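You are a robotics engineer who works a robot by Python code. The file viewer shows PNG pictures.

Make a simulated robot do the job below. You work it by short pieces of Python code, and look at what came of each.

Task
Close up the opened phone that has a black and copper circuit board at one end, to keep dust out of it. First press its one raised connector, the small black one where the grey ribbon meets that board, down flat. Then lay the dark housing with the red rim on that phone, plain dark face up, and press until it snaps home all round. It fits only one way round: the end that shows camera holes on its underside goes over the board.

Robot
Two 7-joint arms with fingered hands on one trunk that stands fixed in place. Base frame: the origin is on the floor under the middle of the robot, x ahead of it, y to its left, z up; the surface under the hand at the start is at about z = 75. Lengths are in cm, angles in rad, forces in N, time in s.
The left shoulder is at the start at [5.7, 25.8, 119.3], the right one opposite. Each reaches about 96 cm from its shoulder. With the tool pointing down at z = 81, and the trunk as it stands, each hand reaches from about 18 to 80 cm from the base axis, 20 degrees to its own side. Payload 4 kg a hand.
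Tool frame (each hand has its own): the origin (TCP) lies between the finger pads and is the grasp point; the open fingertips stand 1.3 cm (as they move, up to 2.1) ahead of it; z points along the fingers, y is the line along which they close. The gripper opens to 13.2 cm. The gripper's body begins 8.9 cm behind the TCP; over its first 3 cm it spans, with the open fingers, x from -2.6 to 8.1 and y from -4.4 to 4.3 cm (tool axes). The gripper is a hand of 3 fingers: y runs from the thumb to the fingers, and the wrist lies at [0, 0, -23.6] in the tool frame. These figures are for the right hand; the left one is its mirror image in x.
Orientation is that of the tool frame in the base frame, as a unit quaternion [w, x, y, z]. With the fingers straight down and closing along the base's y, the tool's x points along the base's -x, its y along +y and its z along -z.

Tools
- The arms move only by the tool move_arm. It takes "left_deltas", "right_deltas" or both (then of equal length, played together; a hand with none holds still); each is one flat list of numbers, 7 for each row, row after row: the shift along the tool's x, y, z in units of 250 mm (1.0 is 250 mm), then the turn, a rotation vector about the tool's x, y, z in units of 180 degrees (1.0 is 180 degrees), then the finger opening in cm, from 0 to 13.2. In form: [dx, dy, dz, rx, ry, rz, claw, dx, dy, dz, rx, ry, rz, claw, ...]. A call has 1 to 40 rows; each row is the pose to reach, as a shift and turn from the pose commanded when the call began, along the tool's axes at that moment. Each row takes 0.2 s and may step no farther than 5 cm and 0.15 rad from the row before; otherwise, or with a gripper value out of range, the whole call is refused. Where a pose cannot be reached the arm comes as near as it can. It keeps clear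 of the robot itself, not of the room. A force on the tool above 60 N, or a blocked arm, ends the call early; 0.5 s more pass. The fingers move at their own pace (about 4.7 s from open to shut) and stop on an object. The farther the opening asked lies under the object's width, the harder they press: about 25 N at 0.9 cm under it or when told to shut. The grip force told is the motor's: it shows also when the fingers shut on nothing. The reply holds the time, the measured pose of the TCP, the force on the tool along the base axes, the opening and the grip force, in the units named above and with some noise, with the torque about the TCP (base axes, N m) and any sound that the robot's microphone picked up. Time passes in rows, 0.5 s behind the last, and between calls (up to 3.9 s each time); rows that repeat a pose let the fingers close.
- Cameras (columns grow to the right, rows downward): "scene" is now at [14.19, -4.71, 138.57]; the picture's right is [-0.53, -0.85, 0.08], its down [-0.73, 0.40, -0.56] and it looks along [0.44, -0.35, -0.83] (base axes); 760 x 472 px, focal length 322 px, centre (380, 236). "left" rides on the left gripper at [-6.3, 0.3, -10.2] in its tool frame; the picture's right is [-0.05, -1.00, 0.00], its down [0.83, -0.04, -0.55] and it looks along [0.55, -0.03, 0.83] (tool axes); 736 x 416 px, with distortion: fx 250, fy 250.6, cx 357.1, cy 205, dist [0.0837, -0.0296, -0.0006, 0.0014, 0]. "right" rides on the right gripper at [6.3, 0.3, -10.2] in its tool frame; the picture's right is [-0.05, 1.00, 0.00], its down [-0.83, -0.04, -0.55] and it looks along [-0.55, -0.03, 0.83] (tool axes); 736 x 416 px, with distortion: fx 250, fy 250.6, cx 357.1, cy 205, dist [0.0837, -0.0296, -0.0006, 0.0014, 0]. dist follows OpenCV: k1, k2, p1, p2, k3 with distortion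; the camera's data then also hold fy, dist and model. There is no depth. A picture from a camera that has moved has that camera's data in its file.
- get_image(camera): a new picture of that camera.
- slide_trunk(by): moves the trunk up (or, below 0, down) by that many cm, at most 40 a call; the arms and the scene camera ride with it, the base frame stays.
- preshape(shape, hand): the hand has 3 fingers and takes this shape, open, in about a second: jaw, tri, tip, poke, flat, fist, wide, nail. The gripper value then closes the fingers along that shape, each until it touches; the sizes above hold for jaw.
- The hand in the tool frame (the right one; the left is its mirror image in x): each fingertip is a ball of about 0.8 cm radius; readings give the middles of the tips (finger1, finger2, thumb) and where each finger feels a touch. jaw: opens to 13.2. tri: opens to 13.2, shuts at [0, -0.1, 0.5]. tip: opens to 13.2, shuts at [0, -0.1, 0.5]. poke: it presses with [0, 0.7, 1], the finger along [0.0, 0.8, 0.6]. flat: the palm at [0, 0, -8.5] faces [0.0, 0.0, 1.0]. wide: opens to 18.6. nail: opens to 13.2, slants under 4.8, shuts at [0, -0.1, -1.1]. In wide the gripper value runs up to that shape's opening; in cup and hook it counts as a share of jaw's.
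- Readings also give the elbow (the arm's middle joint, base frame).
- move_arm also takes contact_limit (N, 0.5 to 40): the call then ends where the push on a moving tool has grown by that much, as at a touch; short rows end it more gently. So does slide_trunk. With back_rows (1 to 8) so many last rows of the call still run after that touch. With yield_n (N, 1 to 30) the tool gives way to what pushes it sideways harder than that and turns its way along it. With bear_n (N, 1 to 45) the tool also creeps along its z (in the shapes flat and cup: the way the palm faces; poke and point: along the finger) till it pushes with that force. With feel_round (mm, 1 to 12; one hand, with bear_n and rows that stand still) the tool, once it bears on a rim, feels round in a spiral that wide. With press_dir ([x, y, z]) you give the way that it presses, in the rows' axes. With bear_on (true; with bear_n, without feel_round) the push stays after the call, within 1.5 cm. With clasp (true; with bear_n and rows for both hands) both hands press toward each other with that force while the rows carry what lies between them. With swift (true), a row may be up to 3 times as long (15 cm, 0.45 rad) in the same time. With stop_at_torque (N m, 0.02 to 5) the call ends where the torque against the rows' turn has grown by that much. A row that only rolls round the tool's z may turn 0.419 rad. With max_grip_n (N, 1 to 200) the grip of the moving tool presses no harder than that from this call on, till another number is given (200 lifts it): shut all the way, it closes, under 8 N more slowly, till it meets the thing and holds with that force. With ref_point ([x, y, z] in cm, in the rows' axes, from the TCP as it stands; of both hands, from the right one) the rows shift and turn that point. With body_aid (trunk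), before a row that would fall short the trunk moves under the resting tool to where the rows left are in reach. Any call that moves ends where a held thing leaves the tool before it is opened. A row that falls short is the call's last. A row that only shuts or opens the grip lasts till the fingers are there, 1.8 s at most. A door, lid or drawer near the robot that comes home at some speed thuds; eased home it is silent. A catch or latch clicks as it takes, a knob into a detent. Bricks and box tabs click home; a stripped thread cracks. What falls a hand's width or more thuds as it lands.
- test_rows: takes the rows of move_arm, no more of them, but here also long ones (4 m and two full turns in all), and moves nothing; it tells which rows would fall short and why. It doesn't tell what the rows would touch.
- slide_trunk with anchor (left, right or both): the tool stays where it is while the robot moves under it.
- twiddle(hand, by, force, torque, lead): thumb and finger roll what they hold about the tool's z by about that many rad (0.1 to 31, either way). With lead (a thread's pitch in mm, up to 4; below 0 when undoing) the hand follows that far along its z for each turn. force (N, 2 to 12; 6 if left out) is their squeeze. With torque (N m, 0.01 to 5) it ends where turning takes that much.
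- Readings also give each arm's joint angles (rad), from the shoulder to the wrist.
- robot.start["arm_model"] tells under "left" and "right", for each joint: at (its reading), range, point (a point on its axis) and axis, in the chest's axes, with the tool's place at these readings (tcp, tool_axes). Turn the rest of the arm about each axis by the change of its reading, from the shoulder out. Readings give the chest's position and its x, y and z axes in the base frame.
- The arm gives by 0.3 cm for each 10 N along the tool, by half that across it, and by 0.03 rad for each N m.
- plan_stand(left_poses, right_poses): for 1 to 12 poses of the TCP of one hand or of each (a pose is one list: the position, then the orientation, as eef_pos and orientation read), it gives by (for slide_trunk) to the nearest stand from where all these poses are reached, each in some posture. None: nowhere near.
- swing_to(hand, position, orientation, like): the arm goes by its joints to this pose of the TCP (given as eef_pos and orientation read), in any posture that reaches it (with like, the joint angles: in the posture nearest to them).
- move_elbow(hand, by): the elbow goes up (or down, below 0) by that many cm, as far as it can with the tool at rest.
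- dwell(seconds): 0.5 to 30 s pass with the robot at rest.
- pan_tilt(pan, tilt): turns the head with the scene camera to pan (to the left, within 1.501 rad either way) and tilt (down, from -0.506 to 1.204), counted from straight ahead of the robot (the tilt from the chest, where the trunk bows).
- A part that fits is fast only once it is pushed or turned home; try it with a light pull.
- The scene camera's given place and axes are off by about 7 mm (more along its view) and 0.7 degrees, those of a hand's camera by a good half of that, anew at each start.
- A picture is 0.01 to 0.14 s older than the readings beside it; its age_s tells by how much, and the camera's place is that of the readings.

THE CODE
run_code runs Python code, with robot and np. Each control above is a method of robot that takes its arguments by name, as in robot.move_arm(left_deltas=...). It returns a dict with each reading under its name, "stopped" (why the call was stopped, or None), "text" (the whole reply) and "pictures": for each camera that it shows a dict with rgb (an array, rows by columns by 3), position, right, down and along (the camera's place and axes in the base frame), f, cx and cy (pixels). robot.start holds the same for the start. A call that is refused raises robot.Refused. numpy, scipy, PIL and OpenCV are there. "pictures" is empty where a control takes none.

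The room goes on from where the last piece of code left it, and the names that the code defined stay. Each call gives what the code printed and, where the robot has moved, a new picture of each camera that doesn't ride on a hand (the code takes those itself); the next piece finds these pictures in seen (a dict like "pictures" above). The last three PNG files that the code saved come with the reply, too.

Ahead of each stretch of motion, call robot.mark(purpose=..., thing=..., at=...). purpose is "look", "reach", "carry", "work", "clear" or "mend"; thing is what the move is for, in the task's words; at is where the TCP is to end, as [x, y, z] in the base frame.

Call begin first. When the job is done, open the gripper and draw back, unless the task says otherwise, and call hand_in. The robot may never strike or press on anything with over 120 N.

Request:
begin()

```text
The code runs in /workdir/runs/start0.
t: 0.0
left_eef_pos: [48.99, -1.97, 100.16]
left_orientation: [-0.002, 0.0, 1.0, 0.002]
left_contact_force: [-0.4, -0.2, -0.2]
left_wrist_torque: [0.01, 0.02, 0.04]
left_grip_width: 13.19
left_gripper_force: 0.1
left_shape: jaw
left_fingertips: [[-1.18, 7.45, 0.53], [1.18, 7.38, 0.5], [-0.01, -7.52, 0.4]]
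left_joint angles: [1.45, 0.272, -1.127, 1.562, -1.847, 1.925, -0.389]
left_elbow: [38.42, 32.36, 111.7]
right_eef_pos: [47.66, -48.77, 103.79]
right_orientation: [0.0, 0.0, 1.0, 0.0]
right_contact_force: [0.1, -0.1, 0.0]
right_wrist_torque: [-0.03, 0.01, 0.03]
right_grip_width: 13.18
right_gripper_force: 0.1
right_shape: jaw
right_fingertips: [[1.21, 7.28, 0.47], [-1.22, 7.39, 0.51], [-0.09, -7.48, 0.39]]
right_joint angles: [-0.086, 1.862, 0.22, 1.679, -1.292, 1.518, 1.738]
right_elbow: [10.96, -57.92, 128.59]
trunk travel left (down, up): [-22.6, 23.5]
chest position: [2.27, -0.14, 119.89]
chest axes: [[0.9892, 0.0001, -0.1464], [0.0002, 1.0, 0.0019], [0.1464, -0.002, 0.9892]]
head pan, tilt: [-0.562, 0.852]
at 0 s; pictures: scene
```

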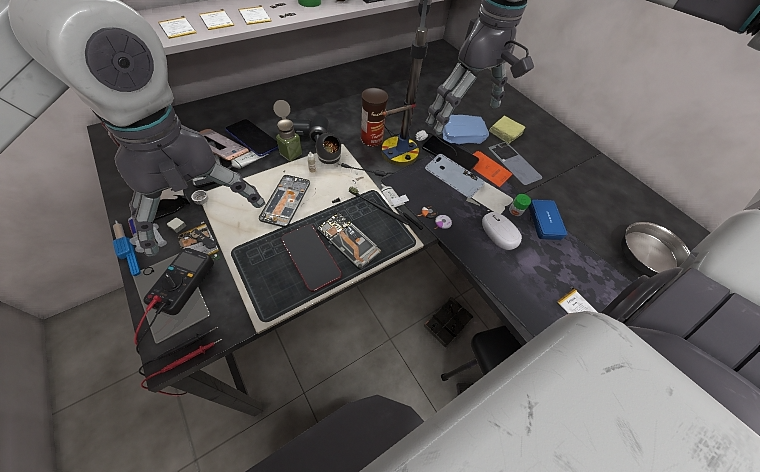

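```python
from PIL import Image
import cv2
print(robot.start.keys())
def grab(cam):
    r=robot.get_image(camera=cam)
    return r['pictures'][cam]
P={}
for c in ['scene','left','right']:
    P[c]=grab(c)
    print(c,{k:v for k,v in P[c].items() if k!='rgb'})
def crop(p,box,s,name):
    im=Image.fromarray(p['rgb'] if isinstance(p,dict) else p).crop(box)
    im=im.resize((im.width*s,im.height*s),Image.BICUBIC); im.save(name)
crop(P['scene'],(220,150,440,330),5,'s.png')
crop(P['left'],(0,0,736,416),2,'l.png')
crop(P['right'],(0,0,736,416),2,'r.png')
print(robot.start['arm_model'])
```

```text
dict_keys(['stopped', 'text', 't', 'left_eef_pos', 'left_orientation', 'left_contact_force', 'left_wrist_torque', 'left_grip_width', 'left_gripper_force', 'left_shape', 'left_fingertips', 'left_joint angles', 'left_elbow', 'right_eef_pos', 'right_orientation', 'right_contact_force', 'right_wrist_torque', 'right_grip_width', 'right_gripper_force', 'right_shape', 'right_fingertips', 'right_joint angles', 'right_elbow', 'trunk travel left (down, up)', 'chest position', 'chest axes', 'head pan, tilt', 'pictures', 'arm_model'])
scene {'position': array([ 14.19,  -4.71, 138.57]), 'right': array([-0.5273, -0.8463,  0.0764]), 'down': array([-0.7263,  0.4023, -0.5573]), 'along': array([ 0.4409, -0.3493, -0.8268]), 'f': 322.5, 'cx': 380.0, 'cy': 236.0, 'age_s': 0.031}
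left {'position': array([ 55.37,  -1.61, 110.38]), 'right': array([ 0.0495, -0.9988, -0.0018]), 'down': array([-0.83  , -0.0421,  0.5561]), 'along': array([-0.5554, -0.026 , -0.8312]), 'f': 250.0, 'cx': 357.1, 'cy': 205.0, 'fy': 250.6, 'dist': array([ 0.0837, -0.0296, -0.0006,  0.0014,  0.    ]), 'model': 'radial', 'age_s': 0.032}
right {'position': array([ 41.35, -48.29, 114.03]), 'right': array([0.0524, 0.9986, 0.0014]), 'down': array([ 0.8312, -0.0444,  0.5542]), 'along': array([ 0.5535, -0.0279, -0.8324]), 'f': 250.0, 'cx': 357.1, 'cy': 205.0, 'fy': 250.6, 'dist': array([ 0.0837, -0.0296, -0.0006,  0.0014,  0.    ]), 'model': 'radial', 'age_s': 0.031}
{'left': {'at': [1.45037, 0.27279, -1.12748, 1.56277, -1.84726, 1.9251, -0.38851], 'range': [[-1.15192, 2.96706], [-0.40143, 2.56563], [-2.56563, 2.56563], [0.03491, 2.51327], [-2.86234, 2.86234], [-2.00713, 2.00713], [-3.00197, 3.00197]], 'point': [[3.53, 18.7, 0.01], [3.54, 26.05, -0.01], [13.28, 28.79, -1.15], [36.94, 32.44, -2.57], [43.51, 22.98, 1.81], [45.12, -1.44, 11.01], [45.94, -1.46, 5.57]], 'axis': [[-0.0003, -1.0, 0.0019], [0.1163, 0.0019, 0.9932], [-0.9566, -0.2689, 0.1125], [0.0096, -0.4148, -0.9099], [-0.2991, 0.8671, -0.3984], [0.9153, 0.3787, 0.137], [-0.1491, 0.0028, 0.9888]], 'slides': [False, False, False, False, False, False, False], 'tcp': [48.65, -1.51, -12.36], 'tool_axes': [[-0.9888, 0.0002, -0.1491], [0.0006, 1.0, -0.0028], [0.1491, -0.0028, -0.9888]]}, 'right': {'at': [-0.08639, 1.86227, 0.21939, 1.67953, -1.29224, 1.51879, 1.73817], 'range': [[-1.15192, 2.96706], [-0.40143, 2.56563], [-2.56563, 2.56563], [0.03491, 2.51327], [-2.86234, 2.86234], [-2.00713, 2.00713], [-3.00197, 3.00197]], 'point': [[3.52, -18.23, 0.08], [3.52, -25.59, 0.09], [3.76, -35.34, 3.03], [7.44, -57.9, 10.28], [19.54,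 -58.9, 12.36], [43.33, -48.27, 14.59], [44.15, -48.29, 9.15]], 'axis': [[-0.0003, -1.0, 0.0019], [-0.9966, 0.0004, 0.0824], [0.0234, -0.9573, 0.2882], [-0.1397, 0.2823, 0.9491], [0.9815, 0.1661, 0.0951], [-0.1641, 0.986, -0.0278], [0.1493, -0.003, -0.9888]], 'slides': [False, False, False, False, False, False, False], 'tcp': [46.86, -48.34, -8.78], 'tool_axes': [[-0.9888, 0.0001, -0.1493], [0.0005, 1.0, -0.003], [0.1493, -0.003, -0.9888]]}}
at 0 s; pictures: s.png, l.png, r.png
```

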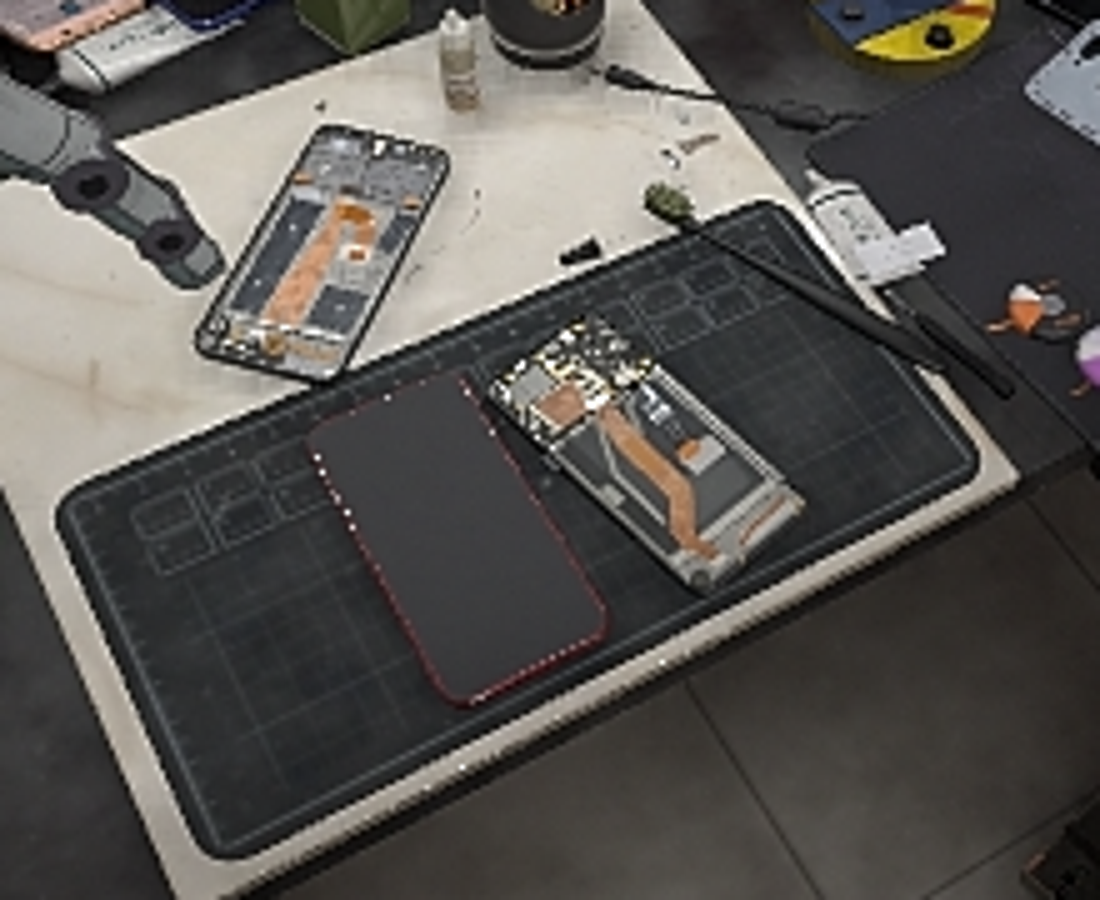

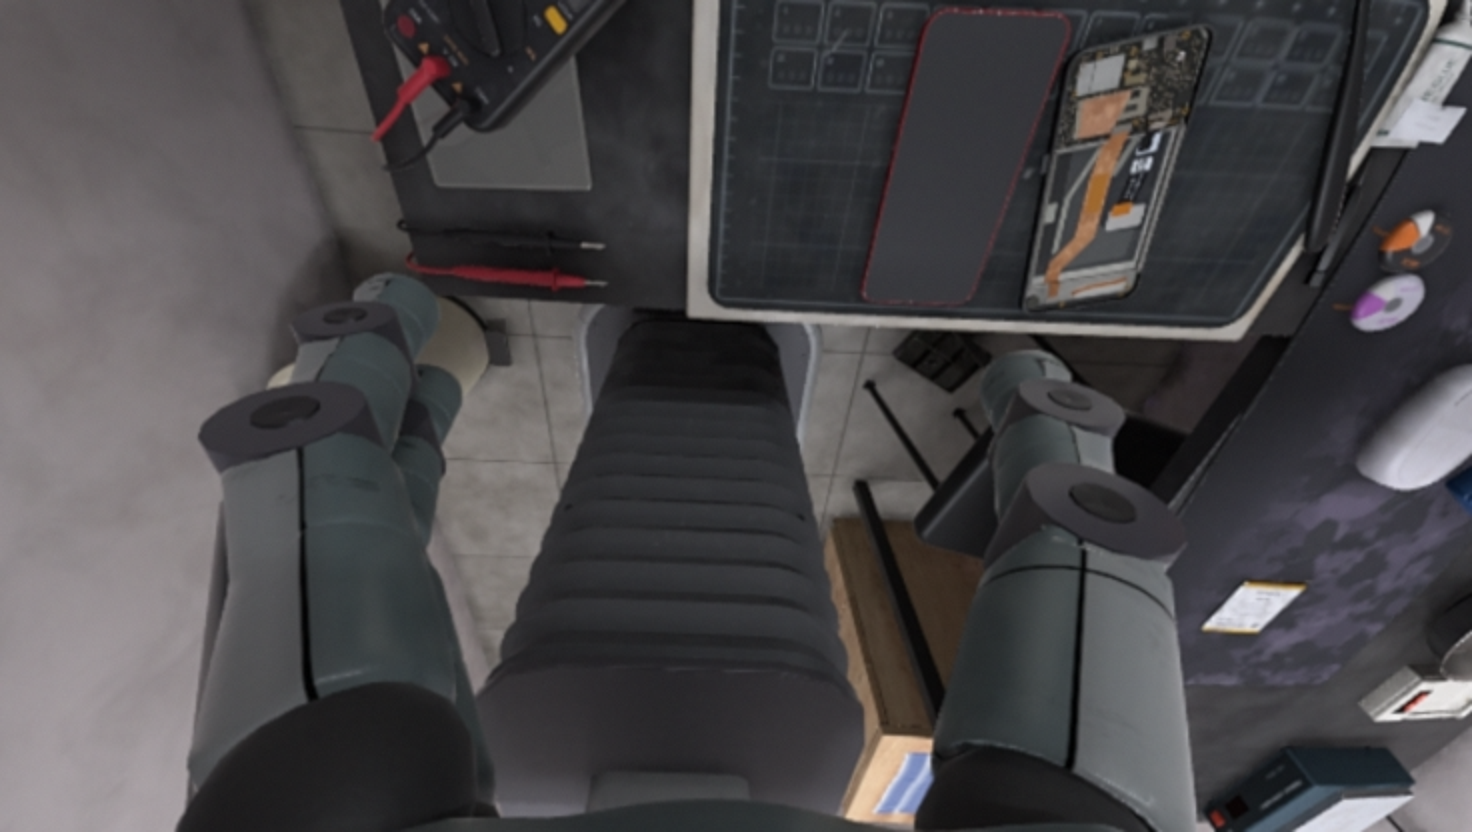

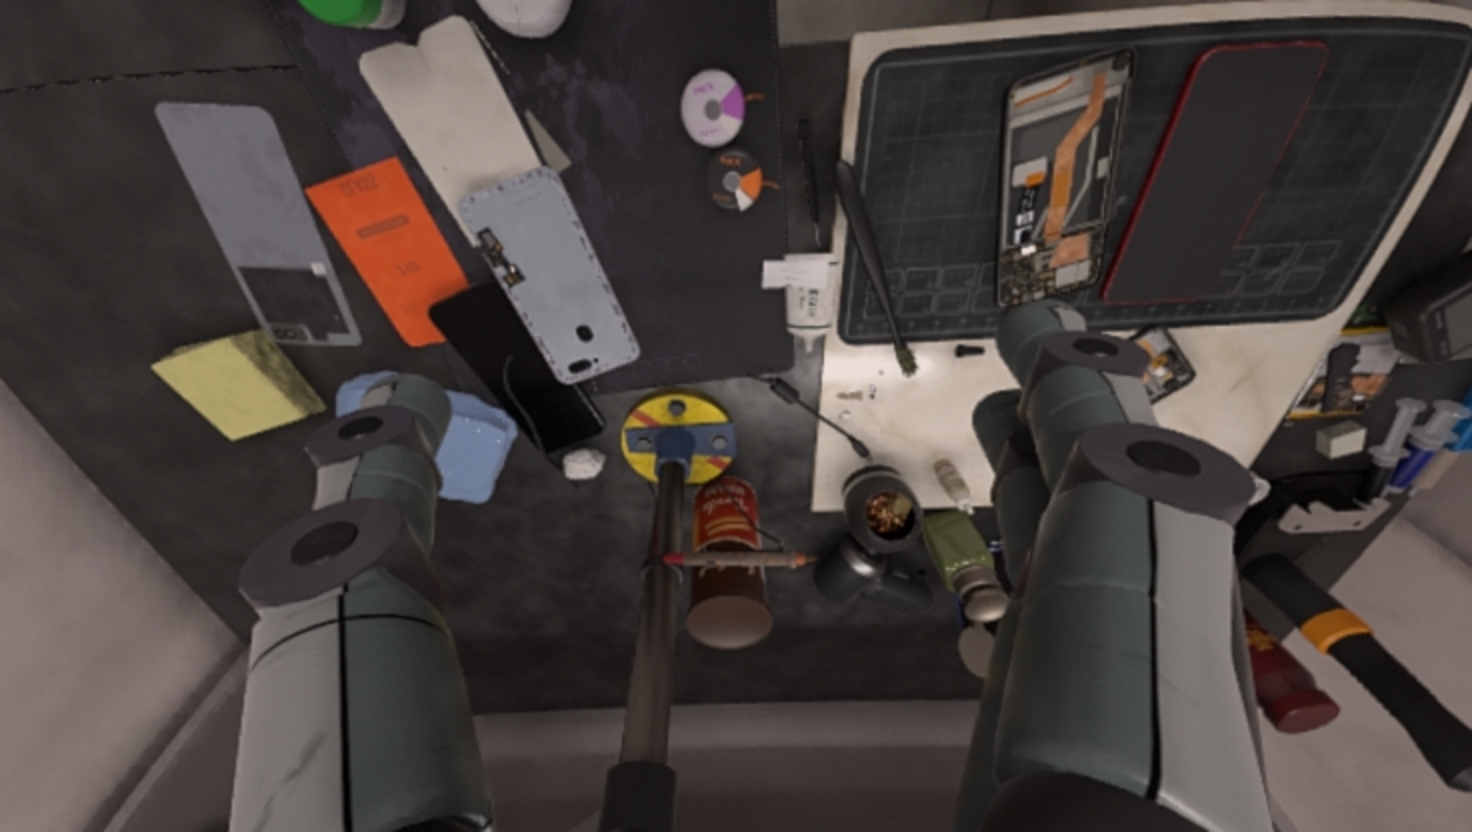

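```python
from scipy.spatial.transform import Rotation as Rot
def avg(cam,n=8):
    ps=[grab(cam) for _ in range(n)]
    p=dict(ps[-1]); p['rgb']=np.mean([q['rgb'].astype(float) for q in ps],0).round().astype(np.uint8)
    for k in ['position','right','down','along']:
        p[k]=np.mean([q[k] for q in ps],0)
    return p
def proj(p,X):
    X=np.asarray(X,float); d=X-p['position']
    x=d@p['right']/(d@p['along']); y=d@p['down']/(d@p['along'])
    if 'dist' in p:
        k1,k2,p1,p2,k3=p['dist']; r2=x*x+y*y
        rad=1+k1*r2+k2*r2*r2+k3*r2**3
        x,y=x*rad+2*p1*x*y+p2*(r2+2*x*x), y*rad+p1*(r2+2*y*y)+2*p2*x*y
    return np.stack([p['f']*x+p['cx'],p.get('fy',p['f'])*y+p['cy']],-1)
def ray(p,uv):
    uv=np.asarray(uv,float)
    xd=(uv[...,0]-p['cx'])/p['f']; yd=(uv[...,1]-p['cy'])/p.get('fy',p['f'])
    x,y=xd,yd
    if 'dist' in p:
        k1,k2,p1,p2,k3=p['dist']
        for _ in range(40):
            r2=x*x+y*y; rad=1+k1*r2+k2*r2*r2+k3*r2**3
            x,y=(xd-(2*p1*x*y+p2*(r2+2*x*x)))/rad,(yd-(p1*(r2+2*y*y)+2*p2*x*y))/rad
    d=x[...,None]*p['right']+y[...,None]*p['down']+p['along']
    return d/np.linalg.norm(d,axis=-1,keepdims=True)
def onz(p,uv,z):
    d=ray(p,uv); t=(z-p['position'][2])/d[...,2]
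    return p['position']+t[...,None]*d
def tri(obs):
    A=np.zeros((3,3));b=np.zeros(3)
    for p,uv in obs:
        d=ray(p,uv);M=np.eye(3)-np.outer(d,d);A+=M;b+=M@p['position']
    X=np.linalg.solve(A,b)
    return X,[np.round(proj(p,X)-uv,1) for p,uv in obs]
def ortho(p,z,x0,x1,y0,y1,s=40,grid=True,gain=1):
    # up=+x, right=-y
    xs=x1-(np.arange(int((x1-x0)*s))+.5)/s; ys=y1-(np.arange(int((y1-y0)*s))+.5)/s
    X=np.stack([np.repeat(xs[:,None],len(ys),1),np.repeat(ys[None],len(xs),0),np.full((len(xs),len(ys)),z)],-1)
    uv=proj(p,X).astype(np.float32)
    im=cv2.remap(p['rgb'],uv[...,0],uv[...,1],cv2.INTER_CUBIC)
    im=(255*(im/255.)**(1/gain)).astype(np.uint8)
    if grid:
        for x in range(int(np.ceil(x0)),int(x1)+1):
            r=int((x1-x)*s); cv2.line(im,(0,r),(8,r),(0,255,0),1)
            if x%2==0: cv2.putText(im,str(x),(10,r+4),0,.4,(0,255,0),1)
        for y in range(int(np.ceil(y0)),int(y1)+1):
            c=int((y1-y)*s); cv2.line(im,(c,0),(c,8),(0,255,0),1)
            if y%2==0: cv2.putText(im,str(y),(c-12,20),0,.4,(0,255,0),1)
        for x in range(int(np.ceil(x0)),int(x1)+1):
            for y in range(int(np.ceil(y0)),int(y1)+1):
                if x%2==0 and y%2==0: cv2.circle(im,(int((y1-y)*s),int((x1-x)*s)),1,(0,255,0),-1)
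    return im
P0={c:avg(c) for c in ['scene','left','right']}
for c in P0:
    Image.fromarray(ortho(P0[c],76,30,58,-36,-6,35,gain=1.3)).save(c+'.png')
print(robot.get_image(camera='scene')['t'] if 't' in robot.get_image(camera='scene') else robot.get_image(camera='scene').keys())
```

```text
dict_keys(['stopped', 'text', 'taken', 'pictures'])
at 0 s; pictures: scene.png, left.png, right.png
```

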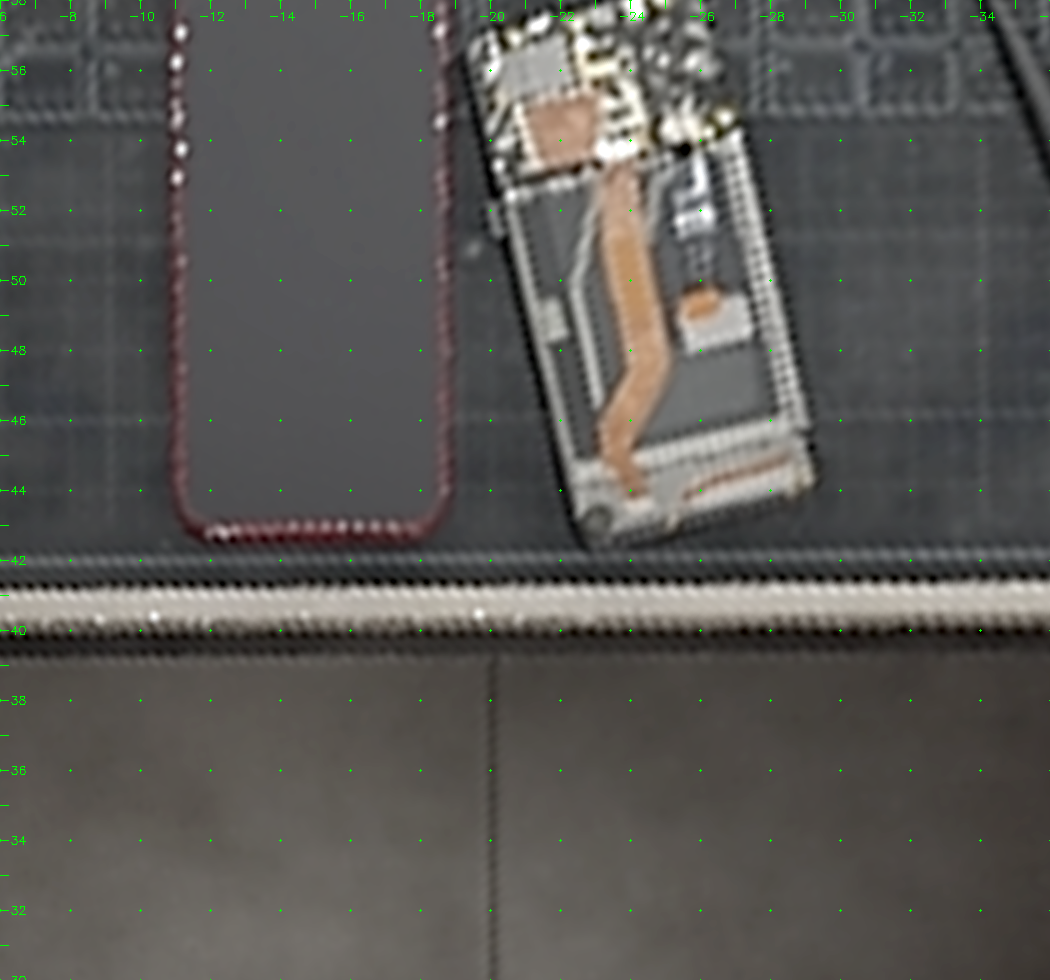

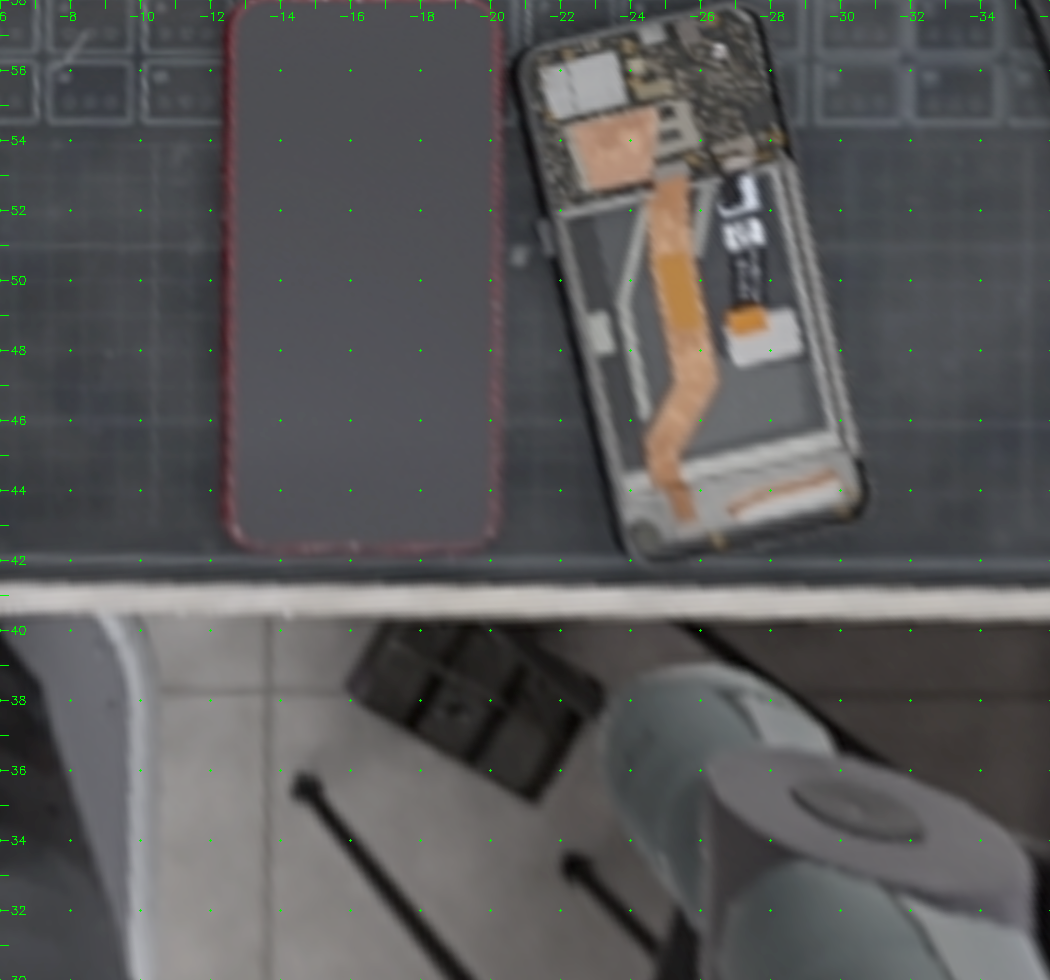

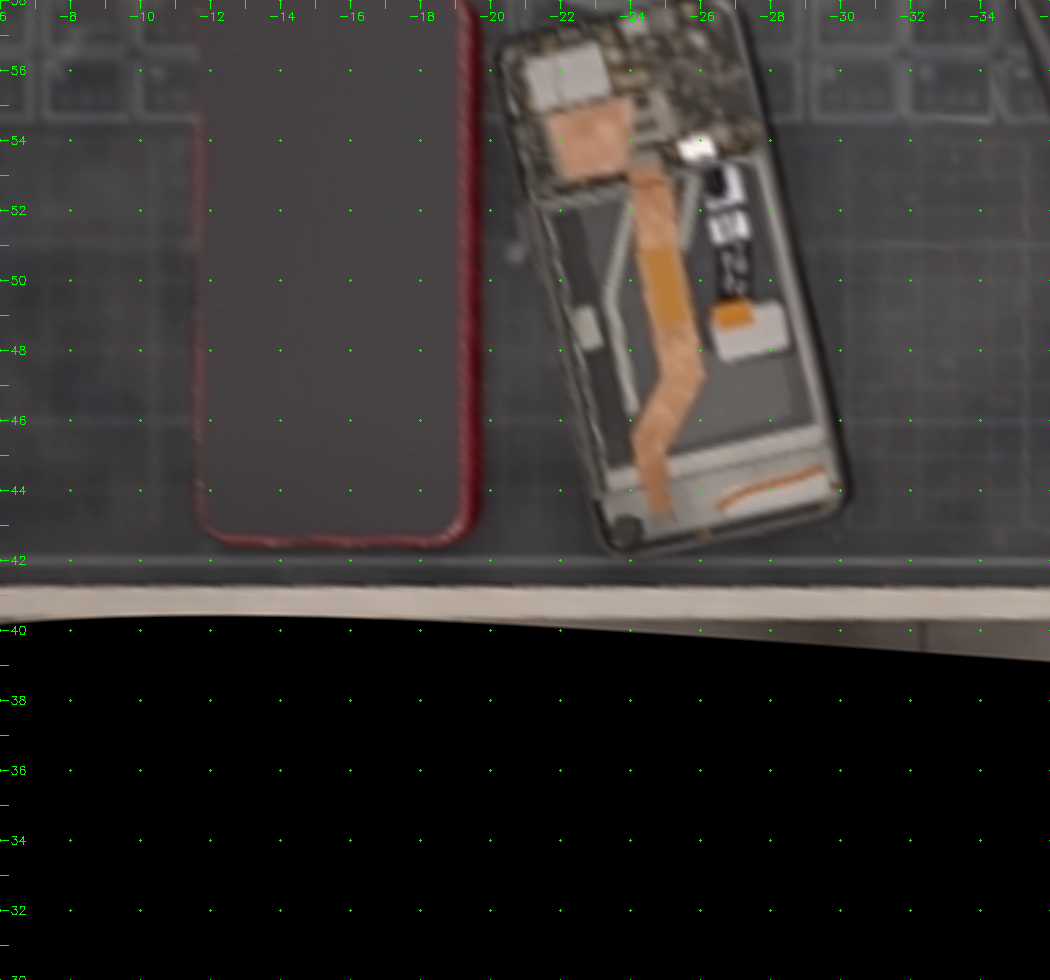

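```python
P0={c:avg(c,20) for c in ['scene','left','right']}
for c in P0:
    Image.fromarray(ortho(P0[c],76.6,48,60,-30,-17,80,gain=1.3)).save(c+'.png')
```

```text
at 0 s; pictures: scene.png, left.png, right.png
```

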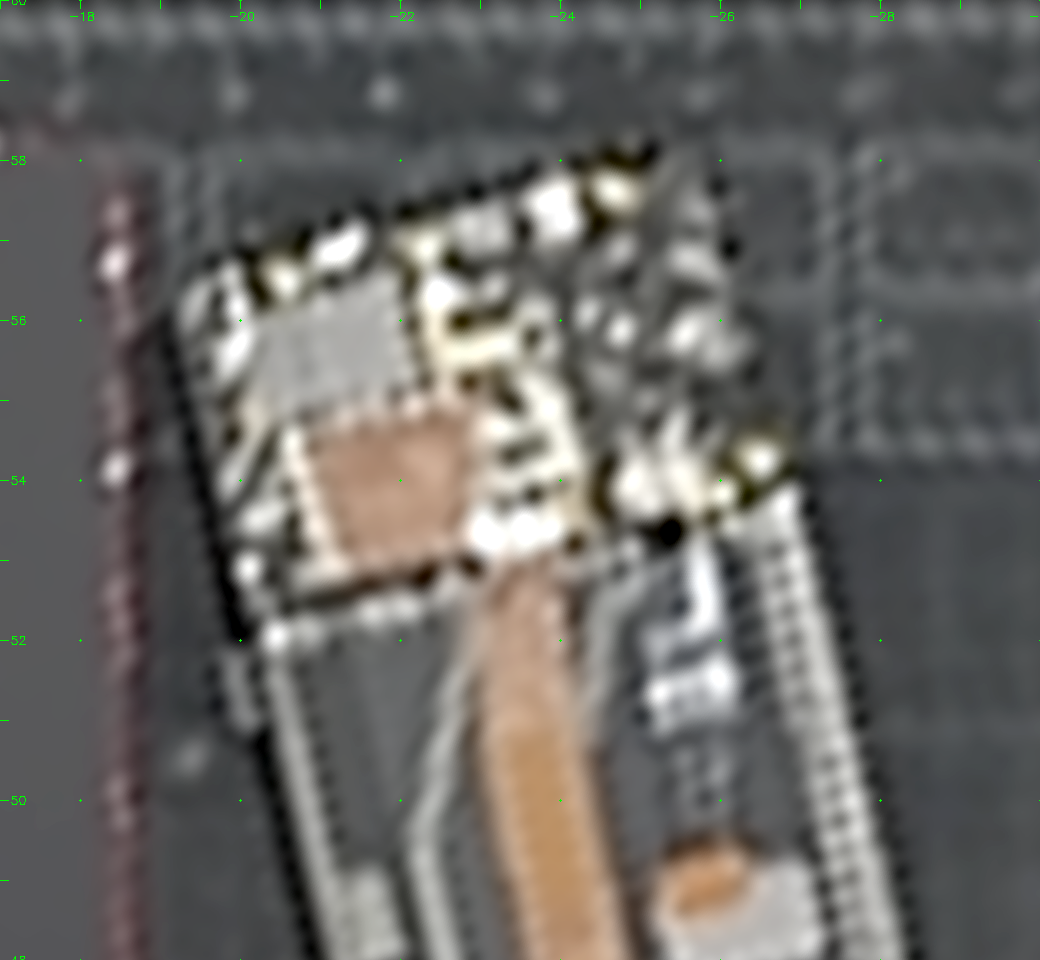

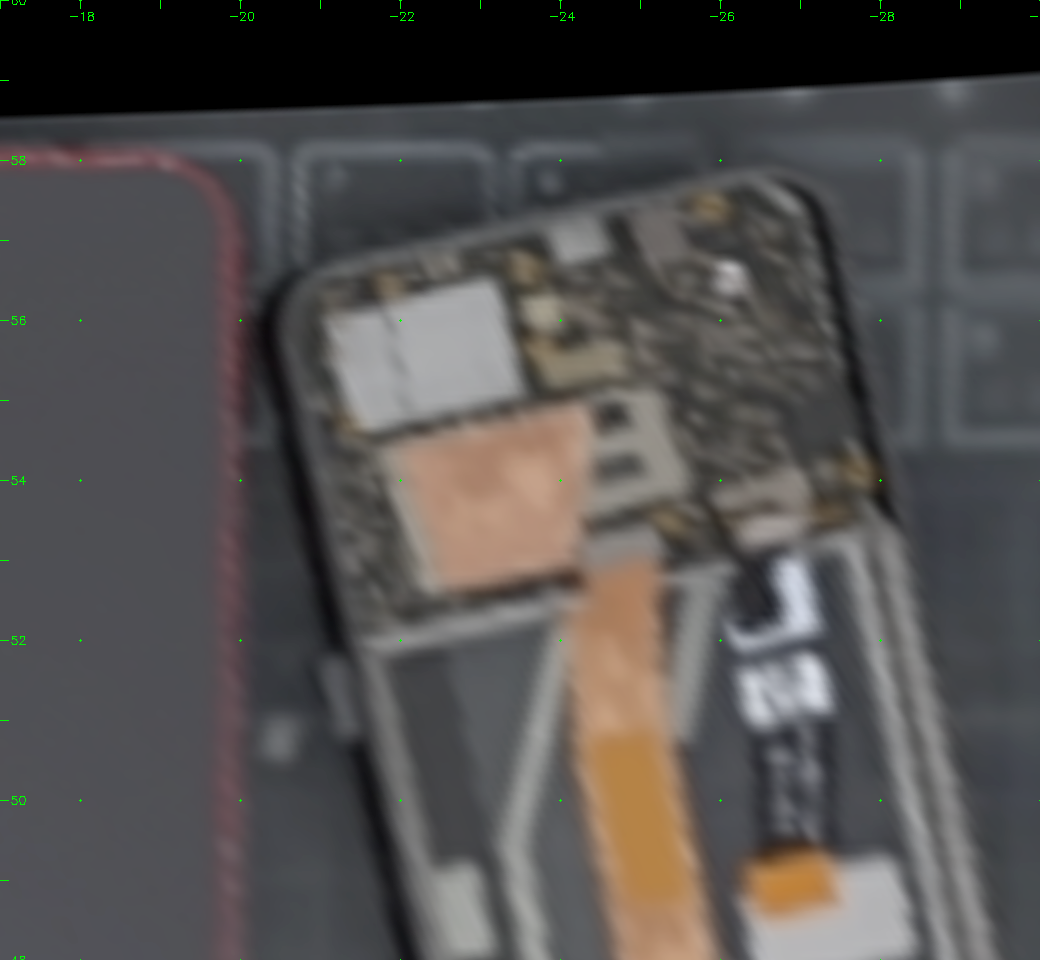

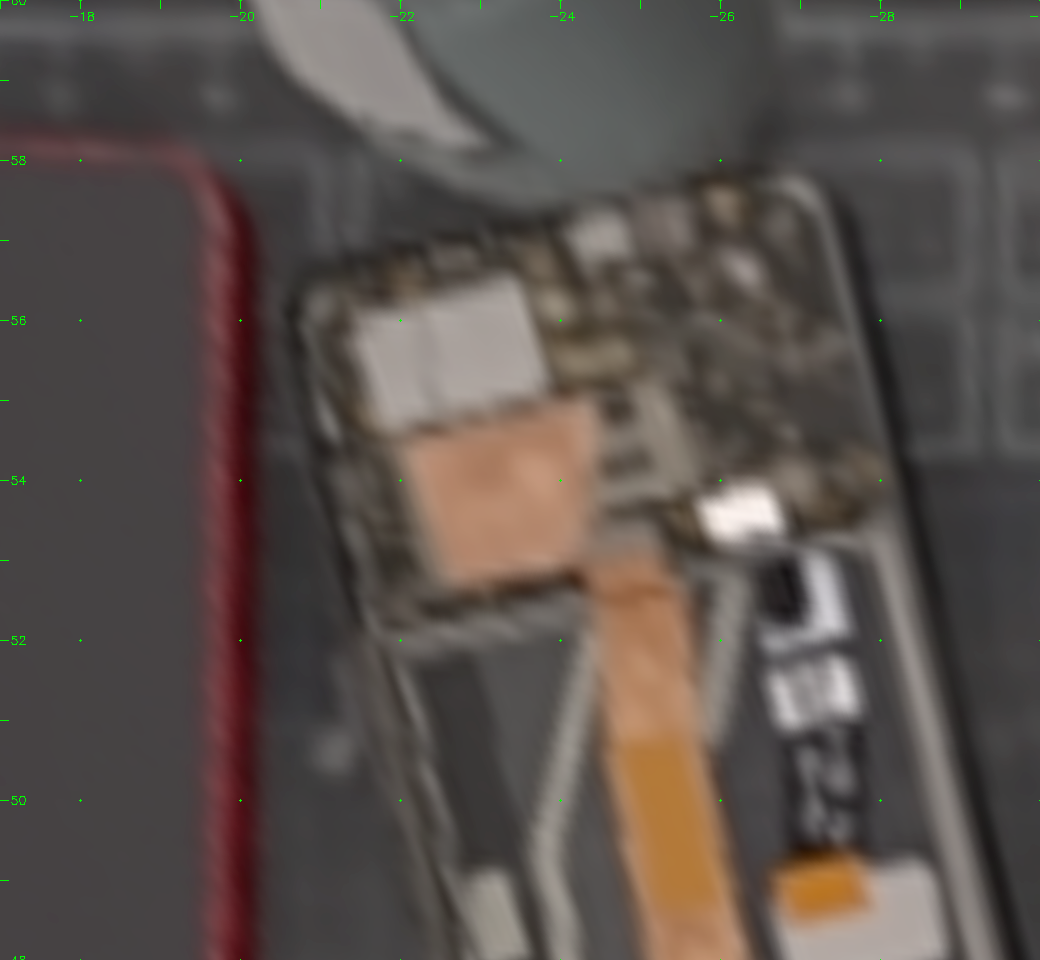

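```python
def q2R(q): return Rot.from_quat([q[1],q[2],q[3],q[0]])
def R2q(R):
    q=R.as_quat(); return [q[3],q[0],q[1],q[2]]
DOWN=q2R([0,0,1,0])
def yawR(deg): return Rot.from_euler('z',deg,degrees=True)*DOWN
last=dict(robot.start)
cmd={h:[np.array(last[h+'_eef_pos'],float),q2R(last[h+'_orientation']),13.2] for h in ['left','right']}
def show(r,hands=('left','right')):
    print('t',r.get('t'),'stopped',r['stopped'])
    for h in hands:
        print(h,*[f"{k[len(h)+1:]}={v}" for k,v in r.items() if k.startswith(h+'_')])
    for k,v in r.items():
        if not k.startswith(('left_','right_')) and k not in('text','pictures','t','stopped','chest axes','chest position','head pan, tilt','trunk travel left (down, up)'): print(k,v)
def rows_from(h,poses):
    p0,R0,_=cmd[h]; out=[]
    for p,R,g in poses:
        out+=list(R0.inv().apply(np.asarray(p)-p0)/25)+list((R0.inv()*R).as_rotvec()/np.pi)+[float(g)]
    return [float(v) for v in out]
def ease(n): 
    t=np.arange(1,n+1)/n; return 0.5-0.5*np.cos(np.pi*t)
def line(h,p=None,R=None,g=None,n=None,step=3.5,rstep=0.13,lin=False):
    p0,R0,g0=cmd[h]; p=p0 if p is None else np.asarray(p,float); R=R0 if R is None else R; g=g0 if g is None else g
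    rv=(R*R0.inv()).as_rotvec()
    if n is None: n=int(max(2,np.ceil(1.571*max(np.linalg.norm(p-p0)/step,np.linalg.norm(rv)/rstep))))
    ss=np.arange(1,n+1)/n if lin else ease(n)
    return [(p0+s*(p-p0),Rot.from_rotvec(s*rv)*R0,g) for s in ss]
def run(left=None,right=None,resync=False,**kw):
    global last
    a={}
    if left: a['left_deltas']=rows_from('left',left)
    if right: a['right_deltas']=rows_from('right',right)
    r=robot.move_arm(**a,**kw); last=r
    for h,ps in(('left',left),('right',right)):
        if ps:
            cmd[h]=[np.array(ps[-1][0],float),ps[-1][1],ps[-1][2]]
            if r['stopped'] or resync: cmd[h][0]=np.array(r[h+'_eef_pos'],float); cmd[h][1]=q2R(r[h+'_orientation'])
    show(r,[h for h,ps in(('left',left),('right',right)) if ps])
    return r
views=[]
def snap(c,n=10):
    p=avg(c,n); p['cam']=c
    if c!='scene': p['tcp']=np.array(last[c+'_eef_pos']); p['q']=last[c+'_orientation']; p['tips']=last[c+'_fingertips']
    views.append(p); return p
for c in P0:
    P0[c]['cam']=c
    if c!='scene': P0[c]['tcp']=np.array(last[c+'_eef_pos']); P0[c]['q']=last[c+'_orientation']; P0[c]['tips']=last[c+'_fingertips']
    views.append(P0[c])
ps=line('right',[48.5,-27.5,87],DOWN)
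print(robot.test_rows(right_deltas=rows_from('right',ps))['text'])
print(onz(P0['scene'],[402,152],75))
```

```text
every row is in reach
right fingertips at the last pose, as now bent (base frame): [[47.2, -20.0, 86.7], [49.6, -20.0, 86.7], [48.4, -34.9, 86.8]]
[ 70.02311816 -52.8098352   75.        ]
at 0 s; pictures: scene
```

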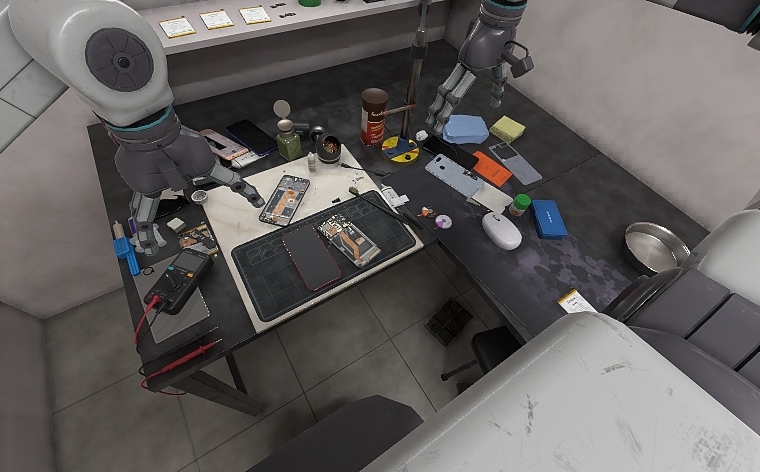

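```python
robot.mark(purpose="reach",thing="raised connector on the opened phone",at=[48.5,-27.0,85.5])
r=run(right=line('right',[48.5,-27.0,85.5],DOWN))
R1=snap('right',16)
crop(R1,(0,0,736,416),2,'r.png')
Image.fromarray(ortho(R1,76.6,48,60,-30,-17,80,gain=1.3)).save('o.png')
```

```text
t 3.7 stopped None
right eef_pos=[48.32, -26.91, 85.79] orientation=[-0.001, 0.0, 1.0, 0.001] contact_force=[-0.7, 0.3, 0.1] wrist_torque=[0.05, -0.01, -0.01] grip_width=13.18 gripper_force=0.2 shape=jaw fingertips=[[1.21, 7.28, 0.47], [-1.22, 7.39, 0.51], [-0.09, -7.48, 0.39]] joint angles=[-0.778, 2.37, 0.452, 1.859, -1.223, 0.883, 2.272] elbow=[27.86, -48.59, 132.54]
right joints allow a turn about the tool's z of [0.873, -5.236]
at 4 s; pictures: scene, r.png, o.png
```

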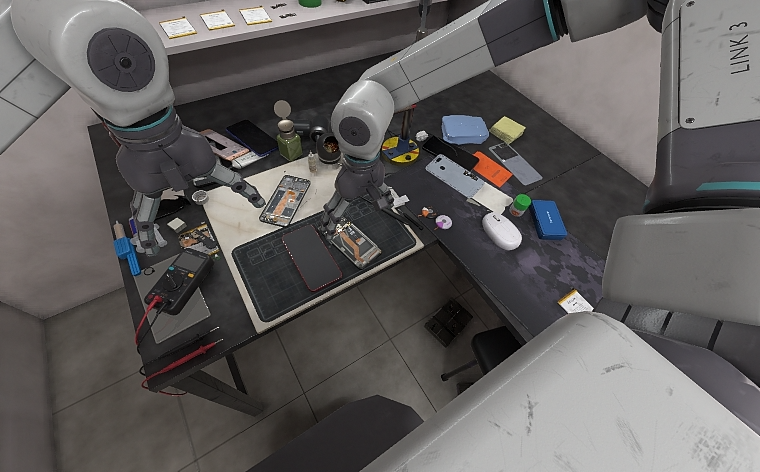

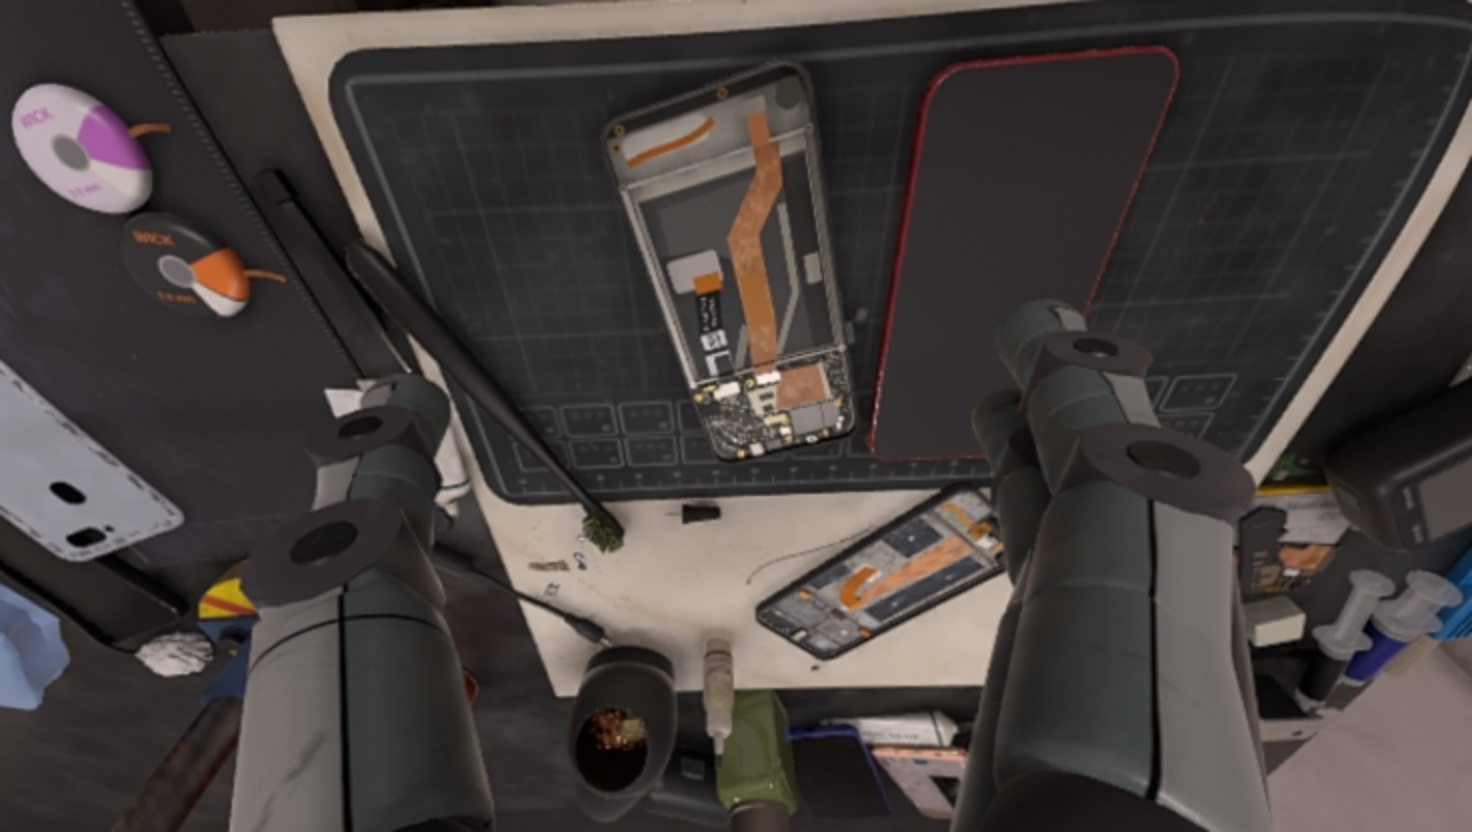

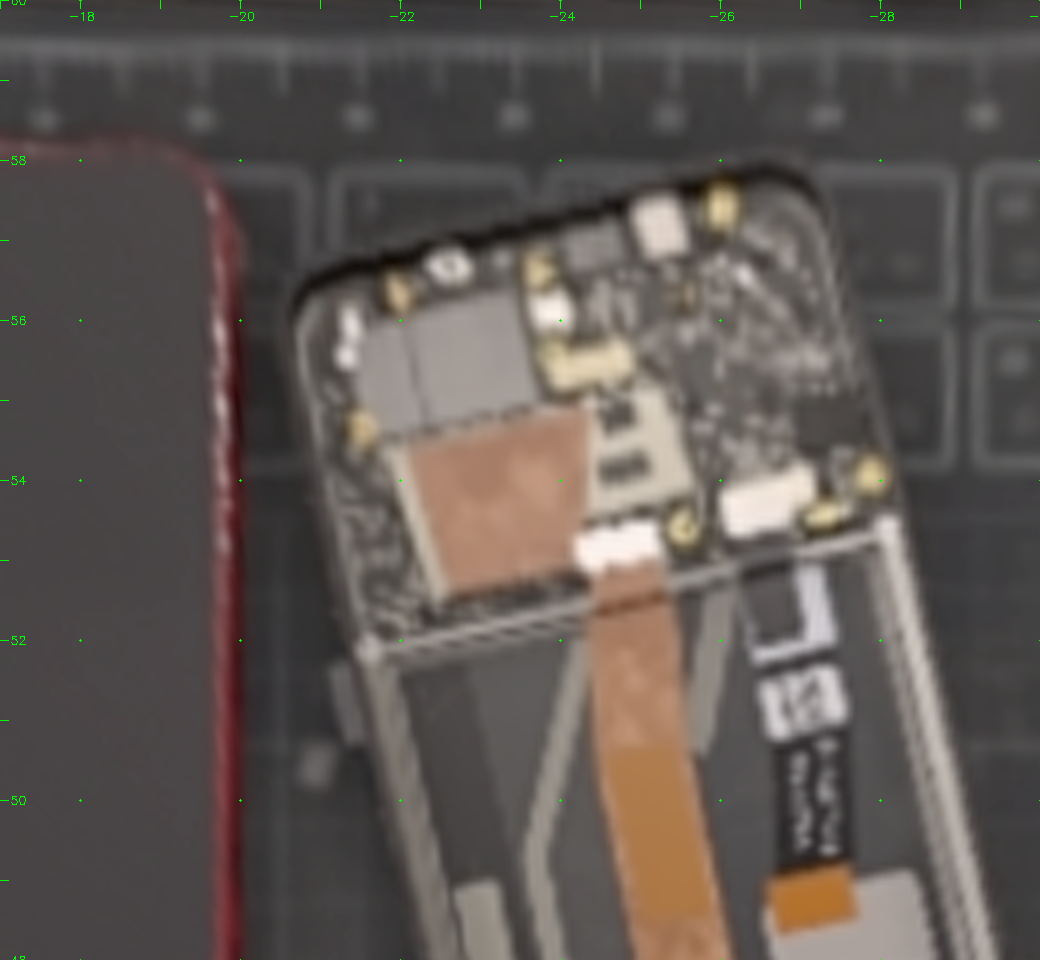

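```python
print({k:v for k,v in R1.items() if k!='rgb'})
L1=snap('left',16); S1=snap('scene',16)
ims=[ortho(p,76.6,50.5,55.5,-29,-24,100,gain=1.6) for p in (P0['right'],R1,P0['left'],P0['scene'])]
Image.fromarray(np.vstack([np.hstack(ims[:2]),np.hstack(ims[2:])])).save('o.png')
Image.fromarray(ortho(R1,76.6,41,60,-32,-10,55,gain=1.5)).save('o2.png')
```

```text
{'position': array([ 41.92, -26.52,  95.93]), 'right': array([5.190e-02, 9.986e-01, 7.000e-04]), 'down': array([ 0.8305, -0.0436,  0.5553]), 'along': array([ 0.5545, -0.0282, -0.8317]), 'f': 250.0, 'cx': 357.1, 'cy': 205.0, 'fy': 250.6, 'dist': array([ 0.0837, -0.0296, -0.0006,  0.0014,  0.    ]), 'model': 'radial', 'age_s': 0.052, 'cam': 'right', 'tcp': array([ 48.32, -26.91,  85.79]), 'q': [-0.001, 0.0, 1.0, 0.001], 'tips': [[1.21, 7.28, 0.47], [-1.22, 7.39, 0.51], [-0.09, -7.48, 0.39]]}
at 4 s; pictures: o.png, o2.png
```

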